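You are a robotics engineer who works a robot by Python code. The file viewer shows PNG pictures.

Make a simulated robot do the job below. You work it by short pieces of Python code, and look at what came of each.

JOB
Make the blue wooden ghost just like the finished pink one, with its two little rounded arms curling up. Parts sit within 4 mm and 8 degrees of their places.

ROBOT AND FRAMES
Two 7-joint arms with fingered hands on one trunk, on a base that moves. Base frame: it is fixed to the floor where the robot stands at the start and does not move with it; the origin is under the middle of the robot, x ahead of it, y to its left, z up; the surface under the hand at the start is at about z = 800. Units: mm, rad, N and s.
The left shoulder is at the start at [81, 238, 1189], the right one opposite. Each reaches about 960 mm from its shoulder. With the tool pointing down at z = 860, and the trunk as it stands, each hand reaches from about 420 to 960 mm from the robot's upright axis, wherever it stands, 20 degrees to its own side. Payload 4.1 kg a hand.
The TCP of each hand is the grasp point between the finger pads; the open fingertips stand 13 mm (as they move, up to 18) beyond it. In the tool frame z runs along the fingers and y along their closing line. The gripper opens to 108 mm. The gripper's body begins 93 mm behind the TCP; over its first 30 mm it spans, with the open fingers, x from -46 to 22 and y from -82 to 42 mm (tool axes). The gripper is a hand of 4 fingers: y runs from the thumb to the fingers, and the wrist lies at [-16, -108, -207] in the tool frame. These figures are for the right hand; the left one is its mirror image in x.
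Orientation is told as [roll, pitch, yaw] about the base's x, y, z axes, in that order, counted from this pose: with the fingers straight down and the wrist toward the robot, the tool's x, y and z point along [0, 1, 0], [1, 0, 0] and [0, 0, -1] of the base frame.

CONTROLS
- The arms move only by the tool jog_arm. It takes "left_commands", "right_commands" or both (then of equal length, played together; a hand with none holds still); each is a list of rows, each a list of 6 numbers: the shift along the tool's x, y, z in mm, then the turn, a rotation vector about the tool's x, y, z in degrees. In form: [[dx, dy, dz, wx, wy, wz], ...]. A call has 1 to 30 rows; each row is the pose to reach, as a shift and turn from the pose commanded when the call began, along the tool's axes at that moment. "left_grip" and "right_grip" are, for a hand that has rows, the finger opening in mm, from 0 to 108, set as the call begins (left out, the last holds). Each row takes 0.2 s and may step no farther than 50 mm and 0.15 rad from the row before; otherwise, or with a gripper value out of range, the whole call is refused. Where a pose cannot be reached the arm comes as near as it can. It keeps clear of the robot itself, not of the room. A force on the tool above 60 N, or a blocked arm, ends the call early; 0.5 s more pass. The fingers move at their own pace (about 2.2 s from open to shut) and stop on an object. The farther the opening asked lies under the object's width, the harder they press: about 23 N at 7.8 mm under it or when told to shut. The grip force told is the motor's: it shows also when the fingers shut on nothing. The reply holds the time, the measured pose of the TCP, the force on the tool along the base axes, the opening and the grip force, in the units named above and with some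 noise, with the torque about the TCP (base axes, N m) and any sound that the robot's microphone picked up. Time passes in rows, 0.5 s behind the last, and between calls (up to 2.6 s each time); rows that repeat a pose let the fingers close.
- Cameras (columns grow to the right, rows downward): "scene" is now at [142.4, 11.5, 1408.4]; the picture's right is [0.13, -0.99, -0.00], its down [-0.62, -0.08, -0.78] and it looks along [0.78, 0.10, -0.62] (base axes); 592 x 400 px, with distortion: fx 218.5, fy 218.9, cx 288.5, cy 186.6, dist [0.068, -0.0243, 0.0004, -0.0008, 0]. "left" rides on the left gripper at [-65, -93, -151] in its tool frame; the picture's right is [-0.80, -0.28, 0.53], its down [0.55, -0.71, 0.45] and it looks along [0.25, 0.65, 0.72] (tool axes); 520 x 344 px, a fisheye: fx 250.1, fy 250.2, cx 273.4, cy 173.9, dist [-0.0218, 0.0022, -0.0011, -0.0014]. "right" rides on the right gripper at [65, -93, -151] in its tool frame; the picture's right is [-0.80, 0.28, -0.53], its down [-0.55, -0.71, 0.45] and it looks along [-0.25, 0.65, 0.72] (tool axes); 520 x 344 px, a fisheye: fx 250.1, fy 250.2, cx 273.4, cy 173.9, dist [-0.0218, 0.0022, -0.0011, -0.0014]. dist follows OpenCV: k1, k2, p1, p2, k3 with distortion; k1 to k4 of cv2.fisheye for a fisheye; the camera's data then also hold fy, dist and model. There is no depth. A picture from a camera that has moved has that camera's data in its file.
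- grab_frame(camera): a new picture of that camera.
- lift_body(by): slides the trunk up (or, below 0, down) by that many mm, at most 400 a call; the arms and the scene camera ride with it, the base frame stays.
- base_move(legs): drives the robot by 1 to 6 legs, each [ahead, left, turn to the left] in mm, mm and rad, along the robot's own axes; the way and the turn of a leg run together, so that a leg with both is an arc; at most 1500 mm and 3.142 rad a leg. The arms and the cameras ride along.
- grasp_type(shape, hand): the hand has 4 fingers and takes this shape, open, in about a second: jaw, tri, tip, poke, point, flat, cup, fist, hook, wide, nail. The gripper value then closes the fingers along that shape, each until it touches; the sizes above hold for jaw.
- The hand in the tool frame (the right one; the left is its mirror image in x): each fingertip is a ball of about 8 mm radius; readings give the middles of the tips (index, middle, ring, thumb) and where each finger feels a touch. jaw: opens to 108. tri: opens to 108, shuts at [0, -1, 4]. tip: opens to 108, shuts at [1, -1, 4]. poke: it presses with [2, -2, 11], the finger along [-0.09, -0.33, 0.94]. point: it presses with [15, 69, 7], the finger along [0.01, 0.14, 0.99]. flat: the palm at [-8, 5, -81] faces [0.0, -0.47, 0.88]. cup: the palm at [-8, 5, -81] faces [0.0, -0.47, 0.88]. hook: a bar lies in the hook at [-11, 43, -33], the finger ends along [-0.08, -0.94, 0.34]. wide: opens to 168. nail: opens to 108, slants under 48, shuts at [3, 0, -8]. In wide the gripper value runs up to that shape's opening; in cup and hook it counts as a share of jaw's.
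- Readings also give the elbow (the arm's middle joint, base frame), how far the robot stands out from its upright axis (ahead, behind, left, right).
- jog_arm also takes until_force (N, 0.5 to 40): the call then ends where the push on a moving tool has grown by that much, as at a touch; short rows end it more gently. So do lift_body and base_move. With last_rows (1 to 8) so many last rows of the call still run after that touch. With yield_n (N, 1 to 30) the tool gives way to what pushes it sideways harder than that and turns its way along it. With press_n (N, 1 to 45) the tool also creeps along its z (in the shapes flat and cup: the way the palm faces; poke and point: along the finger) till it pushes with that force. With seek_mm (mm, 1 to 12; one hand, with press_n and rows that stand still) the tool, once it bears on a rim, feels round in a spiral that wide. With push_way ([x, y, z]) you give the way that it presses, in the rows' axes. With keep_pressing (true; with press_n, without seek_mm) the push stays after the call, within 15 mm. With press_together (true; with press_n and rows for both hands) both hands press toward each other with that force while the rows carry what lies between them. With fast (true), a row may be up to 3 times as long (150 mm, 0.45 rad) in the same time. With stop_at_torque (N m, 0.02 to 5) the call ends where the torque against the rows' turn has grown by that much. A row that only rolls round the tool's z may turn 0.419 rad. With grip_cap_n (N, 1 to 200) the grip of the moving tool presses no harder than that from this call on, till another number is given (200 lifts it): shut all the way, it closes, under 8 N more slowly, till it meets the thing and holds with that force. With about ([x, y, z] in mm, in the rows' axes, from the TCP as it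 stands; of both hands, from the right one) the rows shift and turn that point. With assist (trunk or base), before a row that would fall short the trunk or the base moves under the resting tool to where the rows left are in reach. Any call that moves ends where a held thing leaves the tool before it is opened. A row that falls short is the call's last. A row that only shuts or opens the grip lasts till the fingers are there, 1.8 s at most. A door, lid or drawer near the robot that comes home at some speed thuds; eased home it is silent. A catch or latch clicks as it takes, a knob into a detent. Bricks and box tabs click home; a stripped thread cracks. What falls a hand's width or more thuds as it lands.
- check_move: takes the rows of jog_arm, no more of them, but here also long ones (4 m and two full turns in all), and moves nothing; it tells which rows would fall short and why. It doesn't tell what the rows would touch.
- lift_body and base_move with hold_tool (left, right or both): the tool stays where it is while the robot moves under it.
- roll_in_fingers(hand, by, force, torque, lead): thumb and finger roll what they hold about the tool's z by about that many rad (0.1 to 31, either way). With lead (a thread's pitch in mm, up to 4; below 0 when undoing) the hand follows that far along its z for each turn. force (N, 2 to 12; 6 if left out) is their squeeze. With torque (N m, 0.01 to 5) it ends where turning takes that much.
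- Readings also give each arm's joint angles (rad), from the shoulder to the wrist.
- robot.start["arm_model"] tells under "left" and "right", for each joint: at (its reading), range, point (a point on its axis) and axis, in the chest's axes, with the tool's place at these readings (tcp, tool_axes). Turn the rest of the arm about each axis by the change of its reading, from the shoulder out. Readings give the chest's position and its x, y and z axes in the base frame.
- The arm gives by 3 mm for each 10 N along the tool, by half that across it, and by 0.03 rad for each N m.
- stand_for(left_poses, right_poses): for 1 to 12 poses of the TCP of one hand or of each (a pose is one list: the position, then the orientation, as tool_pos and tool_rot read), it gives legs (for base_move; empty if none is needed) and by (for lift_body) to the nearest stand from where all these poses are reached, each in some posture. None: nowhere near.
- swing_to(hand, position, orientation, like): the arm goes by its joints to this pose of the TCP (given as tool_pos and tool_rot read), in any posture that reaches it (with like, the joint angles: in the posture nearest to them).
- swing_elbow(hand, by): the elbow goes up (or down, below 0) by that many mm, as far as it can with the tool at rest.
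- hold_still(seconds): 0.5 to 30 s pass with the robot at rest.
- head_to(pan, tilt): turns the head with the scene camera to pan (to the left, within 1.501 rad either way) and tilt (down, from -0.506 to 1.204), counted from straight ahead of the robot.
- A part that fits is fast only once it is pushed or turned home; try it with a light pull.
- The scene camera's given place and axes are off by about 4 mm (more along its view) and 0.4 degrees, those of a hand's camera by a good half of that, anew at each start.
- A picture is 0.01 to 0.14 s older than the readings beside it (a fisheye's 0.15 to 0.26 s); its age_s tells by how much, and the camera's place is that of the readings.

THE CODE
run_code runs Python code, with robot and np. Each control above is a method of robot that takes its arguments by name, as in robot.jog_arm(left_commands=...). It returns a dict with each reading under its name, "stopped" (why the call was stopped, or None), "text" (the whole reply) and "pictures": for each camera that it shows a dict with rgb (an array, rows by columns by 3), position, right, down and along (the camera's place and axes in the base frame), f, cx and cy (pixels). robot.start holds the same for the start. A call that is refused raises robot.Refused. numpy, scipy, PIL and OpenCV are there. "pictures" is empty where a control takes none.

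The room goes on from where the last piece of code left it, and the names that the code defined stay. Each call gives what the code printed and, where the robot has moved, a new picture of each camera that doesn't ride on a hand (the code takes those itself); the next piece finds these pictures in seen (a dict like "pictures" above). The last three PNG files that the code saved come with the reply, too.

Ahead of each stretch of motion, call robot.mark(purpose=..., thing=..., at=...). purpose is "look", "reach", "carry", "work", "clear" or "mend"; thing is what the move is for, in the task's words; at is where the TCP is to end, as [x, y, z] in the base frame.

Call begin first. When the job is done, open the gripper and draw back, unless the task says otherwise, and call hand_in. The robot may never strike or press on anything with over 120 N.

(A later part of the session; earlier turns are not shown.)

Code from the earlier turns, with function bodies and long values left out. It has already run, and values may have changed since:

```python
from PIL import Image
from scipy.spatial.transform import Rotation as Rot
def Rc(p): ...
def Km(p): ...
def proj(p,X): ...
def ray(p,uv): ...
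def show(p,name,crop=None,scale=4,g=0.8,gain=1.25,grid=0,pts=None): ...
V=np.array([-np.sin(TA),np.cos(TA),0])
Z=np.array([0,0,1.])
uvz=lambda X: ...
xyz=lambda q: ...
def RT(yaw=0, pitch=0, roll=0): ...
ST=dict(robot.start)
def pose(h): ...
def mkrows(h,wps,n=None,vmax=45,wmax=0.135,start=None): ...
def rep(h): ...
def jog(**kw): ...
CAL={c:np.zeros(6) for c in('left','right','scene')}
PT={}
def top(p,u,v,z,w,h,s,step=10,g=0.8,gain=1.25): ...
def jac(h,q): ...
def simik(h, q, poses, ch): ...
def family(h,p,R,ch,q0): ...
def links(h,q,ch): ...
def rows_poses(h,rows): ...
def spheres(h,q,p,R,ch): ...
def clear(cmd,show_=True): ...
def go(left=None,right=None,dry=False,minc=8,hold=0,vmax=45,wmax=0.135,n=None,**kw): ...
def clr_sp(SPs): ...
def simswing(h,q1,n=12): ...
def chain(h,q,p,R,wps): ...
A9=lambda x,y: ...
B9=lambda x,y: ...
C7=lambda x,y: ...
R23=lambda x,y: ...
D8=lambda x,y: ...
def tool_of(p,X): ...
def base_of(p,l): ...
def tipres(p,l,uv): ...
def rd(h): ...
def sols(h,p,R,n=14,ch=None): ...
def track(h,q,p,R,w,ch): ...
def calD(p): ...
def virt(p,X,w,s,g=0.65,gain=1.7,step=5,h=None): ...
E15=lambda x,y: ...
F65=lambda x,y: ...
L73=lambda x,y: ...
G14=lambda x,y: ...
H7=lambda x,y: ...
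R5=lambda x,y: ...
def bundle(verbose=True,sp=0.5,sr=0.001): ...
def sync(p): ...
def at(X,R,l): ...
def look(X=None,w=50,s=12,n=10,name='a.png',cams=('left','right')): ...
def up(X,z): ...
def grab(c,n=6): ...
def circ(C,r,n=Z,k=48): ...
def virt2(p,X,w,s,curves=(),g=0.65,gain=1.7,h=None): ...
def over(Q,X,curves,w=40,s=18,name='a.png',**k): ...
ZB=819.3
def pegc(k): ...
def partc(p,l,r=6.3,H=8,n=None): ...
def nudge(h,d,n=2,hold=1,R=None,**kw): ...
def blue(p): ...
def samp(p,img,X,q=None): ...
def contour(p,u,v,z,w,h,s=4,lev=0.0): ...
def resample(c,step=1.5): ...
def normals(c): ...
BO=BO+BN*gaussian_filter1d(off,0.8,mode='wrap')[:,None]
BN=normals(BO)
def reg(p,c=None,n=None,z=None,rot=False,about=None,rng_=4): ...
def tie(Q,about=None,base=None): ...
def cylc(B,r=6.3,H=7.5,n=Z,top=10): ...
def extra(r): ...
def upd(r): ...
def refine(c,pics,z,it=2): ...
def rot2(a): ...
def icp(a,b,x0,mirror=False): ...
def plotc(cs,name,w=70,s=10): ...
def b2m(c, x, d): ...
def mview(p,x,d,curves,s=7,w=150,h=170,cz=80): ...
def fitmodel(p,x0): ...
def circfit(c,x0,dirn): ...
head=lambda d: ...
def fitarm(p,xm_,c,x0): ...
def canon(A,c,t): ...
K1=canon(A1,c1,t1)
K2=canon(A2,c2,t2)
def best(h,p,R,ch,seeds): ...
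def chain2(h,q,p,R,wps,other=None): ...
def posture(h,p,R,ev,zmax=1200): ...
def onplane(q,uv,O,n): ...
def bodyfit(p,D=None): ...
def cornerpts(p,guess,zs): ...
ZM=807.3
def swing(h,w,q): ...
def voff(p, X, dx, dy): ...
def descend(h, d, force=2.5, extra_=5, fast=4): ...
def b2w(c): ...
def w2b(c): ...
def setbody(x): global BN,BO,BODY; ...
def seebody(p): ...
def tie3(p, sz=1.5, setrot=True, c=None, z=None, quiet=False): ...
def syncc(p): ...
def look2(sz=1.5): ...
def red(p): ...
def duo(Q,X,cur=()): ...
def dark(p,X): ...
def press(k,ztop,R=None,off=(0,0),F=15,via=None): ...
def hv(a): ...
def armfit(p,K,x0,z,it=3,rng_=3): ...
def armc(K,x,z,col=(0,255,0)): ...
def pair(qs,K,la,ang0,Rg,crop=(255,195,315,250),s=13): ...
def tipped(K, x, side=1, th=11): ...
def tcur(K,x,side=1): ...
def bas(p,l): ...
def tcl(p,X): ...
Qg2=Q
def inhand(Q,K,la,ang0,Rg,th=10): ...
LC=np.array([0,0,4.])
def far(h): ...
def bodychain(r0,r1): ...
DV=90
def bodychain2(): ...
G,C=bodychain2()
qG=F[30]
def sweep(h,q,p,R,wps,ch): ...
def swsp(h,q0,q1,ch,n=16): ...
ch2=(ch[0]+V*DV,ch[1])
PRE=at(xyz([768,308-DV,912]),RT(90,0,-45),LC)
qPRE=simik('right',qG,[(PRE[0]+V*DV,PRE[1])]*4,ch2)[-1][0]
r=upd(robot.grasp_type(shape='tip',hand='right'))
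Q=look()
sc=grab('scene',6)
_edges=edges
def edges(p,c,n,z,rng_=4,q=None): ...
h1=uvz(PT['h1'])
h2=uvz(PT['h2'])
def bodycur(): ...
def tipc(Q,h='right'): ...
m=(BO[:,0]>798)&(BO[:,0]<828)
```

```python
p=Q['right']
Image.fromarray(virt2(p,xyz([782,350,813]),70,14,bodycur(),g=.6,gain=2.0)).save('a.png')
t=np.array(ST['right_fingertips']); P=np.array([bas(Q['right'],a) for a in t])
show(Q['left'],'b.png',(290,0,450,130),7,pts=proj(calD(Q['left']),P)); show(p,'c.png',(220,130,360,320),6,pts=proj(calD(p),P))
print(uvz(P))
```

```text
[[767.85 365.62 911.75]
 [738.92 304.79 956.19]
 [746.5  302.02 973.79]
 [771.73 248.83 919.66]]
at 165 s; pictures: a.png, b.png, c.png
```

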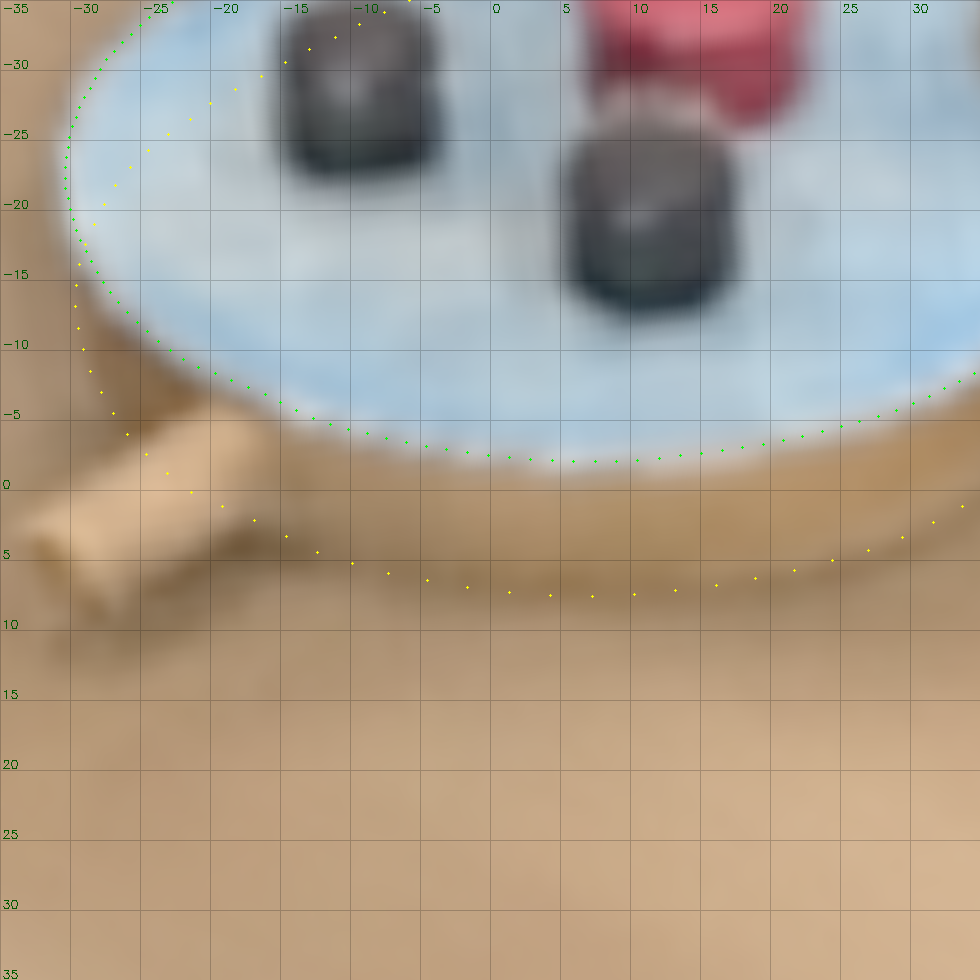

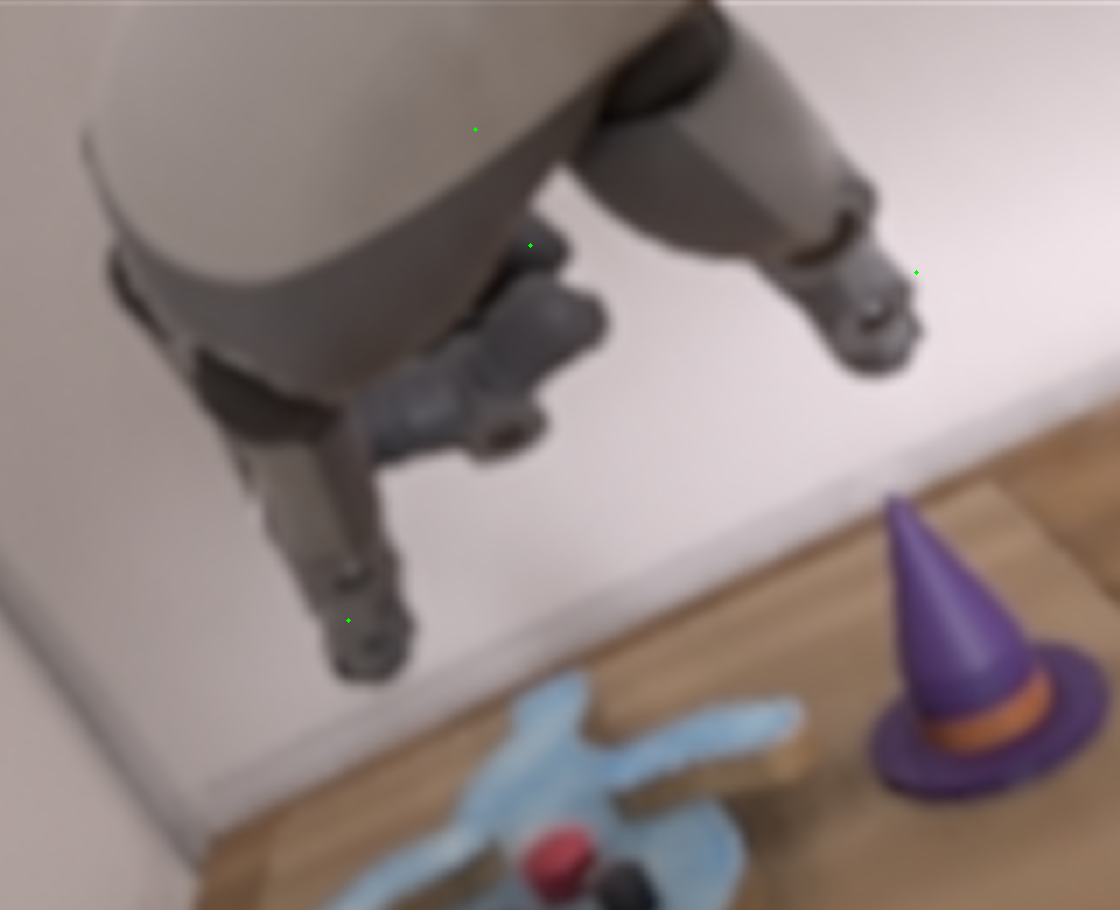

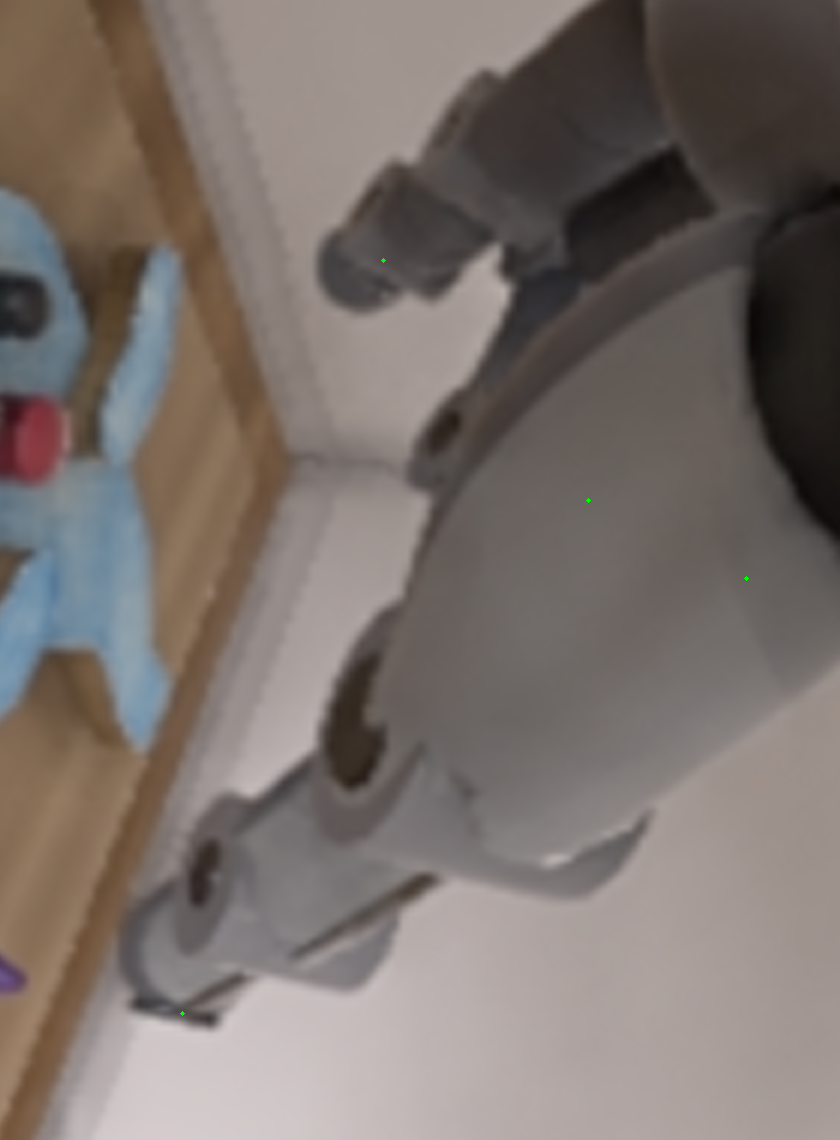

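```python
Ql=dict(Q['left']); Ql['D']=np.zeros(6)
pr=calD(Q['right'])
for nm,a,b in(('index ball',(370,648),(360,270)),('thumb ball',(873,342),(168,955)),('mid DIP pin',(510,437),(447,432)),('idx DIP pin',(372,640),(378,193)),('thumb pin',(872,312),(205,872))):
    for tag,pl in(('tied',calD(Q['left'])),('raw',calD(Ql))):
        A=(290+a[0]/7,a[1]/7); B=(220+b[0]/6,130+b[1]/6)
        d1=ray(pl,np.array([A]))[0]; d2=ray(pr,np.array([B]))[0]
        M=np.c_[d1,-d2]; t_=np.linalg.lstsq(M,pr['position']-pl['position'],rcond=None)[0]; X=pr['position']+d2*t_[1]
        print(nm,tag,tcl(Q['right'],X).round(1),'miss',np.linalg.norm(pl['position']+d1*t_[0]-X).round(1))
# the left hand gripping, as seen before by the right camera
show(Qg2['right'],'a.png',(170,20,270,130),9)
```

```text
index ball tied [ 2.  57.4  9.9] miss 2.6
index ball raw [ 3.1 54.5  6.9] miss 0.4
thumb ball tied [-11.2 -49.1  21.1] miss 1.3
thumb ball raw [ -6.9 -51.8  10.9] miss 0.3
mid DIP pin tied [ -5.5  15.6 -19.6] miss 4.4
mid DIP pin raw [ -3.5  12.4 -23.4] miss 1.7
idx DIP pin tied [ 11.7  51.6 -11.5] miss 3.2
idx DIP pin raw [ 12.7  48.9 -14.2] miss 1.0
thumb pin tied [  1.3 -46.8  -9.8] miss 1.4
thumb pin raw [  5.1 -49.8 -18.5] miss 0.3
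at 165 s; pictures: a.png
```

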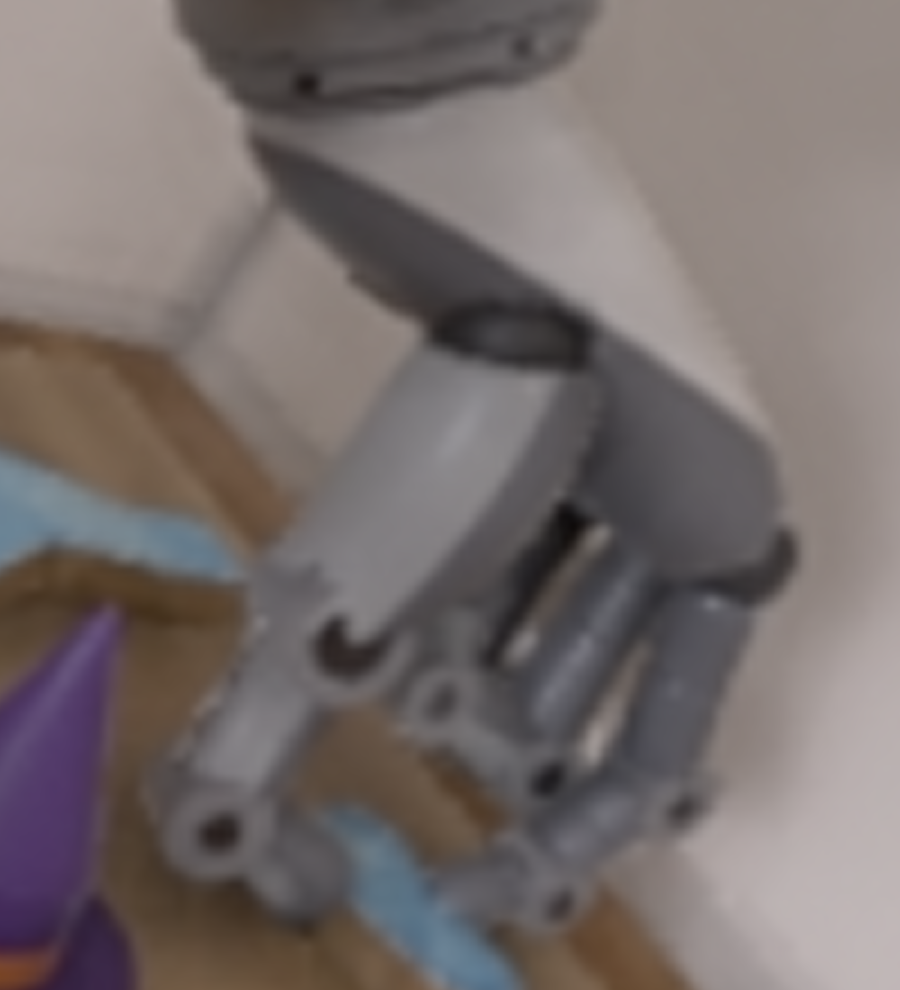

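```python
def levelR(ti,tt,roll=-45,head=89.5):
    R=RT(90,0,roll); d=R@(np.array(ti,float)-np.array(tt,float)); d/=np.linalg.norm(d); t=xyz([*hv(head),0])
    ax=np.cross(d,t); return Rot.from_rotvec(ax/np.linalg.norm(ax)*np.arccos(d@t)).as_matrix()@R
ti,tt=np.array([1.5,46,5.]),np.array([-5.3,-46,3.]); RG=levelR(ti,tt); LC=(ti+tt)/2
syncc(Q['right'])
HV=at(xyz([803,366.4,838]),RG,LC)
robot.mark(purpose='reach',thing='blue ghost body',at=at(xyz([812,366.4,816]),RG,LC)[0].tolist())
go(right=[at(xyz([782,355,880]),RG,LC),HV],right_grip=96,grip_cap_n=6,hold=2)
Q=look(); tie3(Q['right'],sz=1.5,setrot=False); tie3(Q['left'],sz=.5,setrot=False); syncc(Q['right'])
t=np.array(ST['right_fingertips']); P=np.array([bas(Q['right'],a) for a in t]); print(uvz(P))
def dots(P,r=0.4): return [(np.array([a+r*np.array(d) for a in P for d in ([0,0,0],[1,0,0],[0,1,0],[0,0,1],[0,0,-1])]),(255,0,255))]
over(Q,xyz([812,366,825]),bodycur()+dots(P),w=150,s=5.3,name='a.png')
```

```text
right 5 rows {'lwall': (101, 'fing', 2), 'bwall': (240, 'fing', 2), 'table': (60, 'fing', 2), 'lever': (278, 'cyl', 1), 'model': (212, 'fore', 0)} maxerr 0.0 0.0 q [ 0.85 -0.1  -1.32  1.07 -0.07 -0.61  0.1 ] elbow [ 520.  -51. 1028.]
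arms (np.float64(73.03074266931385), 'fing', 'hand', 0)
right uvz [798.3 366.8 836.6] roll,pitch,yaw [-44.9   3.7  87.6] F [-0.3 -0.7 -0.4] w 97.1 gf 0.1 elbow [ 537.  -59. 1041.] q [ 0.92 -0.07 -1.42  1.1  -0.06 -0.61  0.23]
  tips [[0.6, 52.7, 5.2], [-10.0, -3.4, -53.0], [-26.1, -8.1, -60.2], [-6.1, -52.0, 3.4]]
tcp {'left': array([589.9, 415.3, 900.9]), 'right': array([798.6, 365.8, 838.2])}
right camera shifted by [-0.77 -0.08  0.37] rot -1.71 bias -0.0 n 93 sd 0.2 BODY [-1.02  0.43 -0.62]
left camera shifted by [ 1.53  0.23 -1.61] rot 5.82 bias 0.02 n 32 sd 0.35 BODY [-1.02  0.43 -0.62]
[[803.32 418.39 837.83]
 [767.37 360.78 882.95]
 [773.5  354.76 899.06]
 [802.23 313.47 837.08]]
at 166 s; pictures: scene, a.png
```

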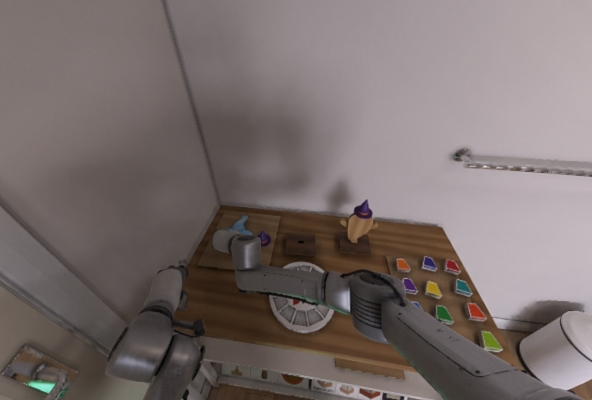

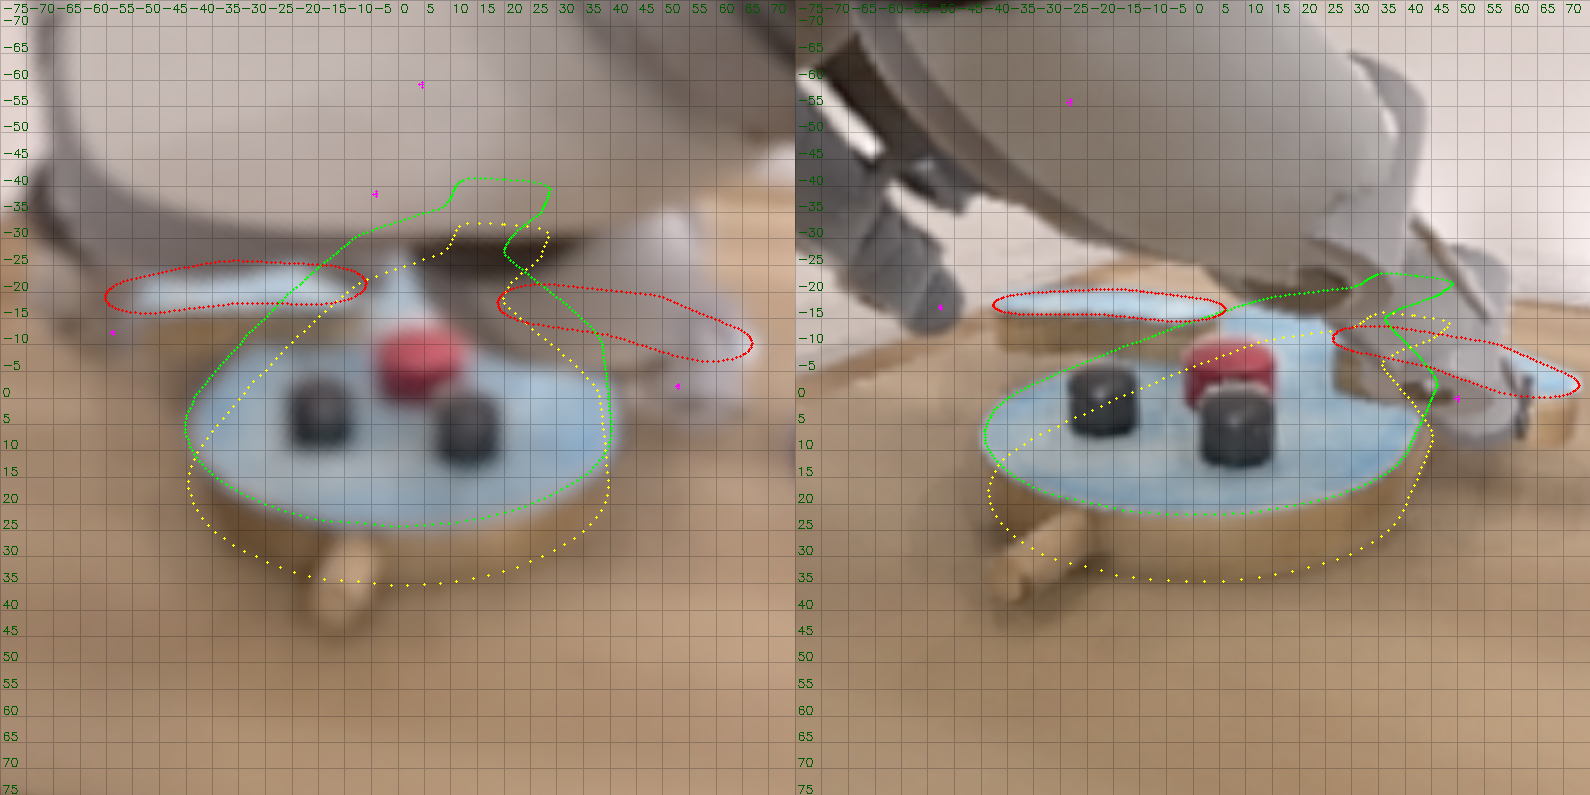

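```python
mid=uvz((P[0]+P[3])/2)
descend('right',xyz([811-mid[0],366.4-mid[1],816.0-mid[2]]),force=2.5,extra_=6)
Q=look(); tie3(Q['right'],sz=1.5,setrot=False); syncc(Q['right'])
t=np.array(ST['right_fingertips']); P=np.array([bas(Q['right'],a) for a in t]); print(uvz(P))
over(Q,xyz([812,366,818]),bodycur()+dots(P),w=140,s=5.7,name='a.png')
```

```text
stop: stopped in row 8 (right hand): the force on the tool changed
right uvz [806.1 365.8 815.4] roll,pitch,yaw [-44.8   3.5  87.5] F [ 0.2 -1.1  1.8] w 99.7 gf 0.1 elbow [ 553.  -53. 1058.] q [ 1.   -0.07 -1.58  0.99 -0.1  -0.53  0.47]
  tips [0.6, 52.7, 5.2] [-6.8, -55.0, 1.4] touch [None, None, None, [-3.1, -62.0, 9.8]] M [-0.08, 0.02, 0.05]
tcp {'left': array([589.9, 415.2, 901.1]), 'right': array([805.1, 366.7, 816.9])}
right camera shifted by [ 1.87  0.67 -0.96] rot -0.62 bias 0.01 n 57 sd 0.28 BODY [-1.02  0.43 -0.62]
[[812.55 419.98 815.06]
 [777.15 361.42 857.63]
 [784.02 356.74 876.54]
 [810.24 312.   816.39]]
at 169 s; pictures: scene, a.png
```

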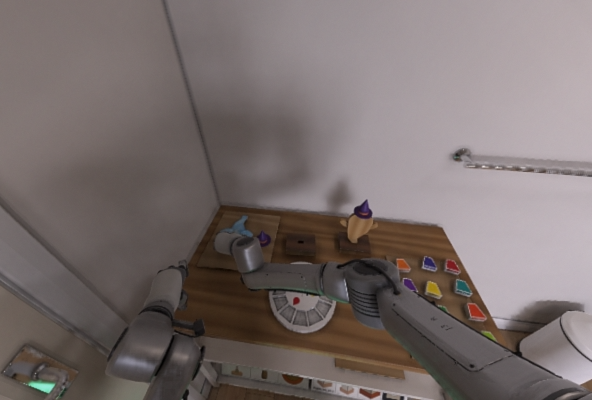

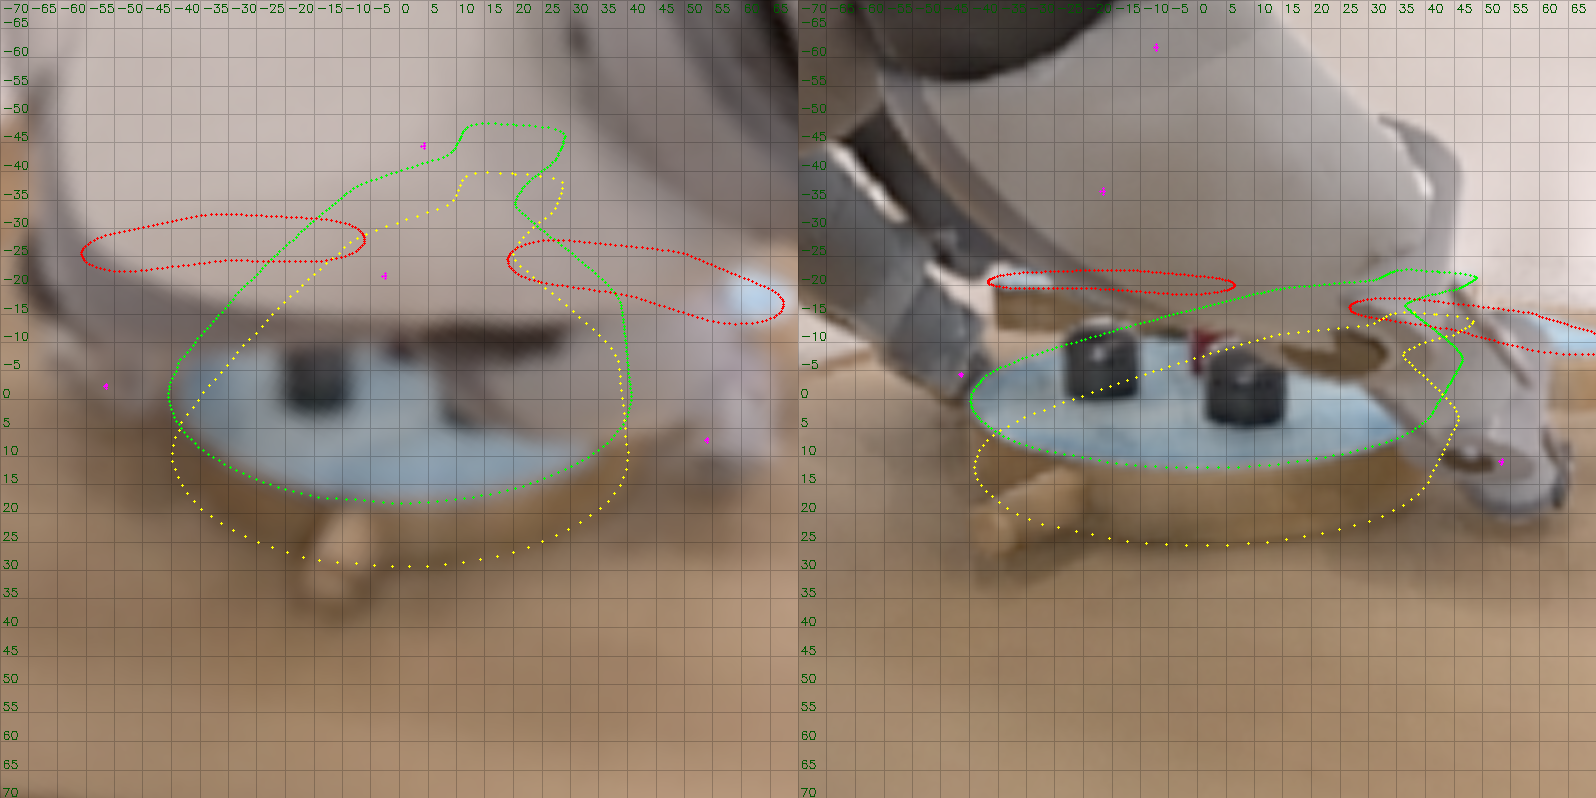

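```python
p_,R_=pose('right')
r=upd(robot.jog_arm(right_commands=[[0]*6]*2,right_grip=0,grip_cap_n=7,press_n=2.5,push_way=(R_.T@-Z).tolist())); print(r['stopped']); rd('right'); print(ST['right_fingertips'])
Q=look(); tie3(Q['right'],sz=1.0,setrot=False); syncc(Q['right'])
t=np.array(ST['right_fingertips']); P=np.array([bas(Q['right'],a) for a in t]); print(uvz(P))
print([uvz(bas(Q['right'],a)).round(1) for a in ST['right_touch'] if a])
over(Q,xyz([812,366,818]),bodycur()+dots(P),w=140,s=5.7,name='a.png'); QG=Q
```

```text
None
right uvz [806.3 367.9 819.8] roll,pitch,yaw [-44.8   3.6  87.8] F [-0.8  0.6  1.6] w 82.3 gf 8.0 elbow [ 552.  -51. 1062.] q [ 1.   -0.07 -1.58  1.   -0.1  -0.53  0.47]
  tips [0.2, 54.3, 5.0] [-4.0, -37.1, 3.9] touch [[0.3, 49.1, 4.2], None, None, [-2.2, -32.7, 4.8]] M [-0.08, -0.01, -0.02]
[[0.2, 54.3, 5.0], [-8.4, -2.8, -62.8], [-27.6, -5.3, -70.8], [-4.0, -37.1, 3.9]]
tcp {'left': array([589.8, 415.3, 901. ]), 'right': array([804.6, 366.8, 820.4])}
right camera shifted by [  1.24 -10.46  -1.85] rot 1.87 bias 0.01 n 52 sd 0.35 BODY [-1.02  0.43 -0.62]
[[811.59 410.57 818.22]
 [767.28 352.09 868.7 ]
 [775.09 348.05 887.72]
 [809.79 319.1  816.26]]
[array([810.7, 405.4, 818.4]), array([809.4, 323.6, 814.6])]
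at 174 s; pictures: scene, a.png
```

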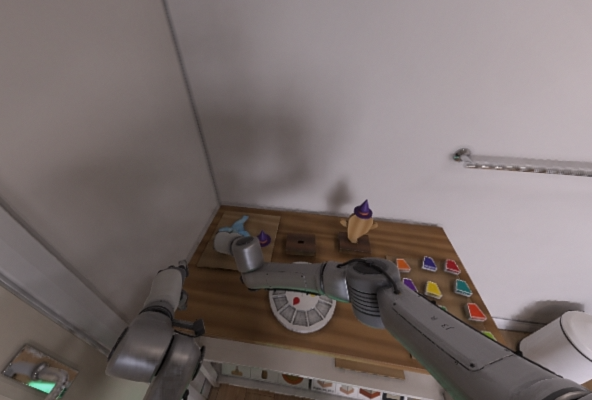

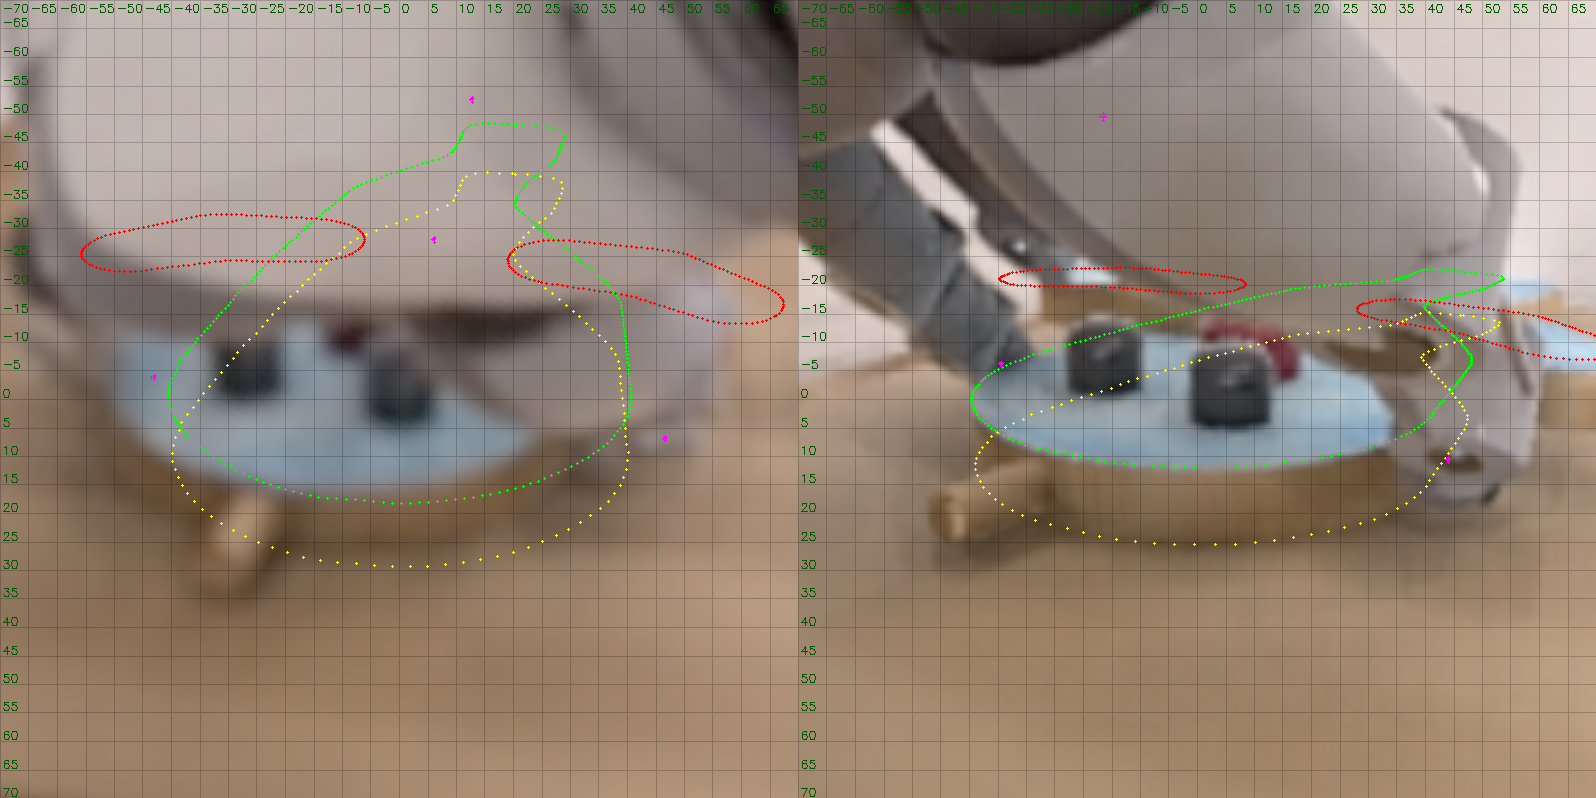

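```python
BOref=BO.copy(); BNref=BN.copy(); HC=np.array([815,366.4])
def fitflat(p,x0,mask=None,it=4):
    x=np.array(x0,float); m=(BOref[:,0]<826) if mask is None else mask
    for i in range(it):
        c=(BOref[m]-HC)@rot2(x[2]).T+HC+x[:2]; n=BNref[m]@rot2(x[2]).T
        d,k,sd=reg(p,c,n,ZB,rot=False,rng_=3); x[:2]+=d[:2]
    return x,k,sd
def bodyat(x,z0=0):
    f=lambda c,z:xyz(np.c_[(c-HC)@rot2(x[2]).T+HC+x[:2],np.full(len(c),z+z0)])
    o=[(f(BOref,ZB),(0,255,0)),(f(BOref[::2],ZM),(255,255,0)),(f(K1@rot2(110).T+h1[:2],829.3),(255,0,0)),(f(K2@rot2(250).T+h2[:2],829.3),(255,0,0))]
    a=np.linspace(0,6.28,24); cc=np.c_[np.cos(a),np.sin(a)]
    for k,r in(('he1',6.3),('he2',6.3),('hm',9.3)): o.append((f(uvz(PT[k])[:2]+cc*r,ZB),(0,255,255)))
    d=uvz(PT['dowel']); o.append((np.vstack([f(np.array([[u,d[1]+s] for u in np.arange(758,775,1.5)]),813.3) for s in(-4,4)]),(255,0,255)))
    return o
print(uvz(PT['dowel']))
Q['right']['D']=np.zeros(6); Q['right']['shift']=np.zeros(3); Q['right']['tcpc']=Q['right']['tcp']
Q['left']['D']=np.zeros(6)
x,k,sd=fitflat(Q['right'],[0,9,-11]); print(x,k,sd)
P=np.array([bas(Q['right'],a) for a in t]); print(uvz(P))
over(Q,xyz([812,374,818]),bodyat(x)+dots(P),w=140,s=5.7,name='a.png')
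```

```text
[758.63 360.77 812.4 ]
[  2.61  13.14 -11.  ] 61 0.4158490585402449
[[810.35 421.02 820.07]
 [766.05 362.54 870.55]
 [773.85 358.51 889.57]
 [808.56 329.56 818.11]]
at 174 s; pictures: a.png
```

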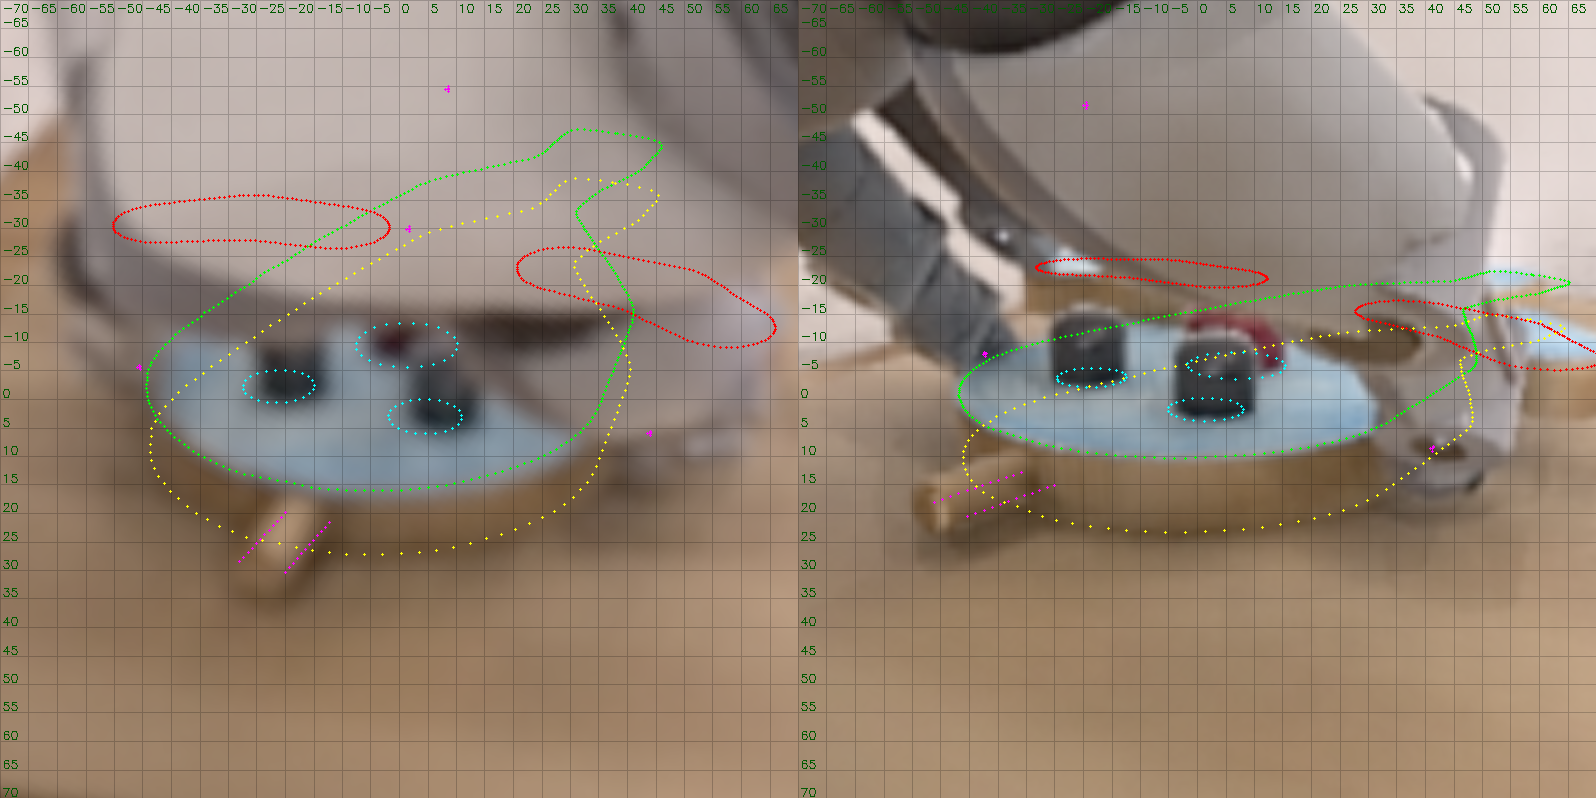

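```python
def shiftcam(p,d):
    p['D']=np.r_[Rc(p).T@xyz(d),0,0,0]; p['shift']=xyz(d); p['tcpc']=p['tcp']+xyz(d)
shiftcam(Q['right'],[0,0,-1.85]); shiftcam(Q['left'],[1.5,0.2,-1.6]); 
x,k,sd=fitflat(Q['right'],[-1,10.5,-10]); print(x,k,sd)
P=np.array([bas(Q['right'],a) for a in t]); print(uvz(P))
ims=[]
for ang in(-8,-10,-12):
    ims.append(virt2(Q['right'],xyz([812,374,818]),150,8,bodyat([x[0],x[1],ang])+dots(P),h=70))
Image.fromarray(np.vstack(ims)).save('a.png')
Image.fromarray(virt2(Q['left'],xyz([812,374,818]),150,7,bodyat(x)+dots(P),h=100)).save('b.png')
```

```text
[ -1.27   9.84 -10.  ] 63 0.30145398433102644
[[810.35 421.02 818.22]
 [766.05 362.54 868.7 ]
 [773.85 358.51 887.72]
 [808.56 329.56 816.26]]
at 174 s; pictures: a.png, b.png
```

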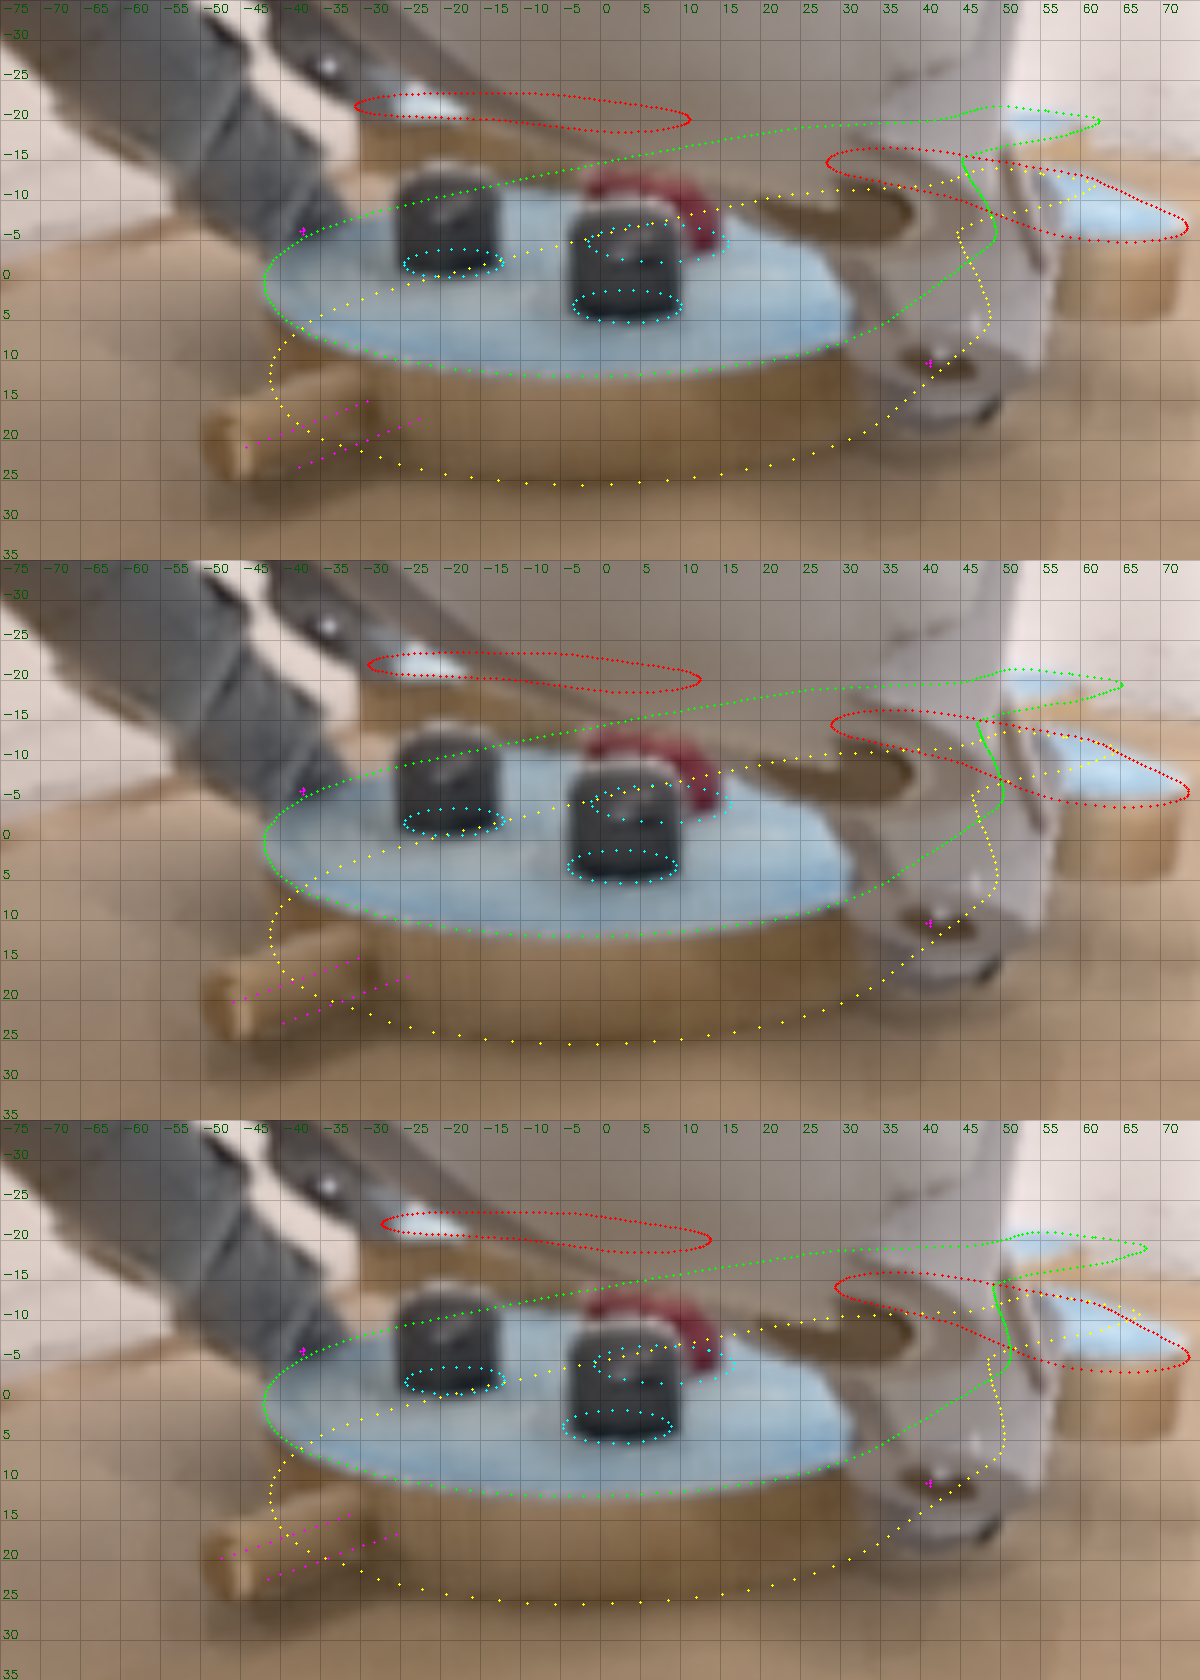

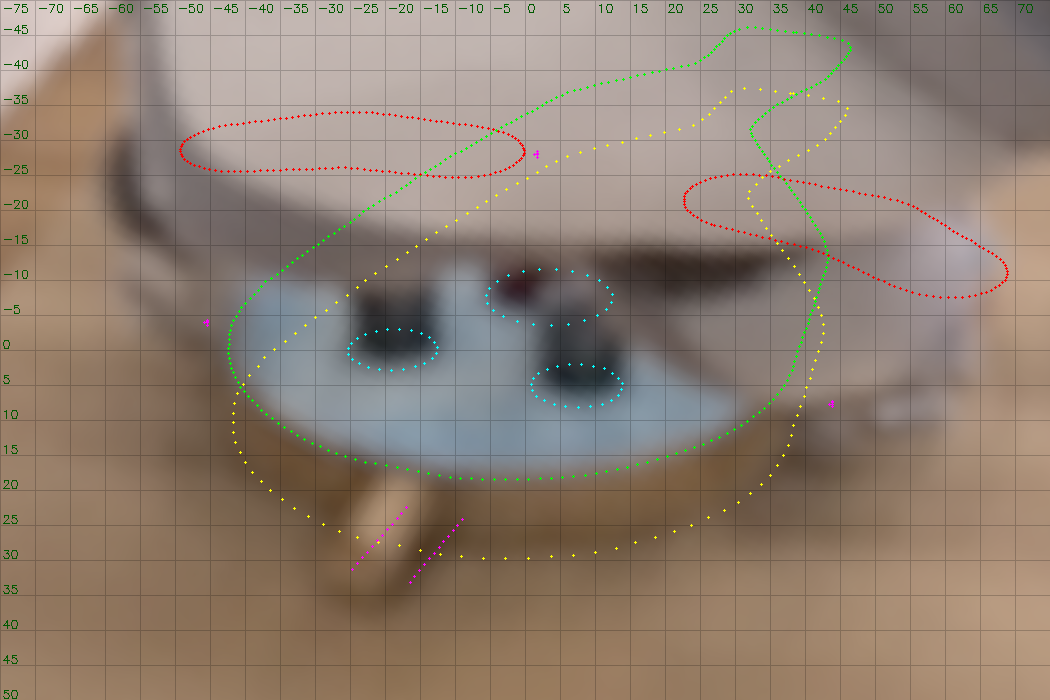

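```python
xb=np.array([x[0],x[1],-8.0]); b2=lambda c:(np.array(c,float)-HC)@rot2(xb[2]).T+HC+xb[:2]
ti,tt=np.array([0.5,54.5,5.1]),np.array([-4.0,-36.8,3.9]); RG=levelR(ti,tt,head=89.5+xb[2])
w=at(xyz([*b2([812.5,414.2]),816.0]),RG,ti); syncc(Q['right']); print(uvz(w[0]),uvz(w[0]+RG@tt))
robot.mark(purpose='mend',thing='blue ghost body',at=w[0].tolist())
rows=[[0]*6]*2+mkrows('right',[w],n=3); rows+=[rows[-1]]
r=jog(right_commands=rows,right_grip=100,grip_cap_n=7); rd('right')
Q=look(); shiftcam(Q['right'],[0,0,-1.5]); shiftcam(Q['left'],[1.5,0.2,-1.6])
x,k,sd=fitflat(Q['right'],xb); print(x,k,sd)
t=np.array(ST['right_fingertips']); P=np.array([bas(Q['right'],a) for a in t]); print(uvz(P))
Image.fromarray(np.vstack([virt2(Q['right'],xyz([812,374,818]),150,8,bodyat(x)+dots(P),h=70),virt2(Q['left'],xyz([812,374,818]),150,8,bodyat(x)+dots(P),h=80)])).save('a.png')
```

```text
[805.24 370.69 817.54] [804.39 333.51 816.  ]
right uvz [807.5 370.7 818.8] roll,pitch,yaw [-45.1   3.   80. ] F [ 0.4  0.1 -0.1] w 102.3 gf 0.2 elbow [ 547.  -28. 1071.] q [ 1.03 -0.13 -1.64  0.94 -0.09 -0.66  0.6 ]
  tips [-0.6, 58.5, 4.6] [-6.9, -58.2, 2.1] touch None M [-0.02, 0.0, -0.03]
tcp {'left': array([589.9, 415.2, 901.1]), 'right': array([806.7, 371.5, 819.9])}
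[-0.37 11.69 -8.  ] 79 0.288438622443728
[[820.64 428.54 818.65]
 [776.12 369.57 859.99]
 [781.88 365.85 879.69]
 [802.72 313.02 818.7 ]]
at 177 s; pictures: scene, a.png
```

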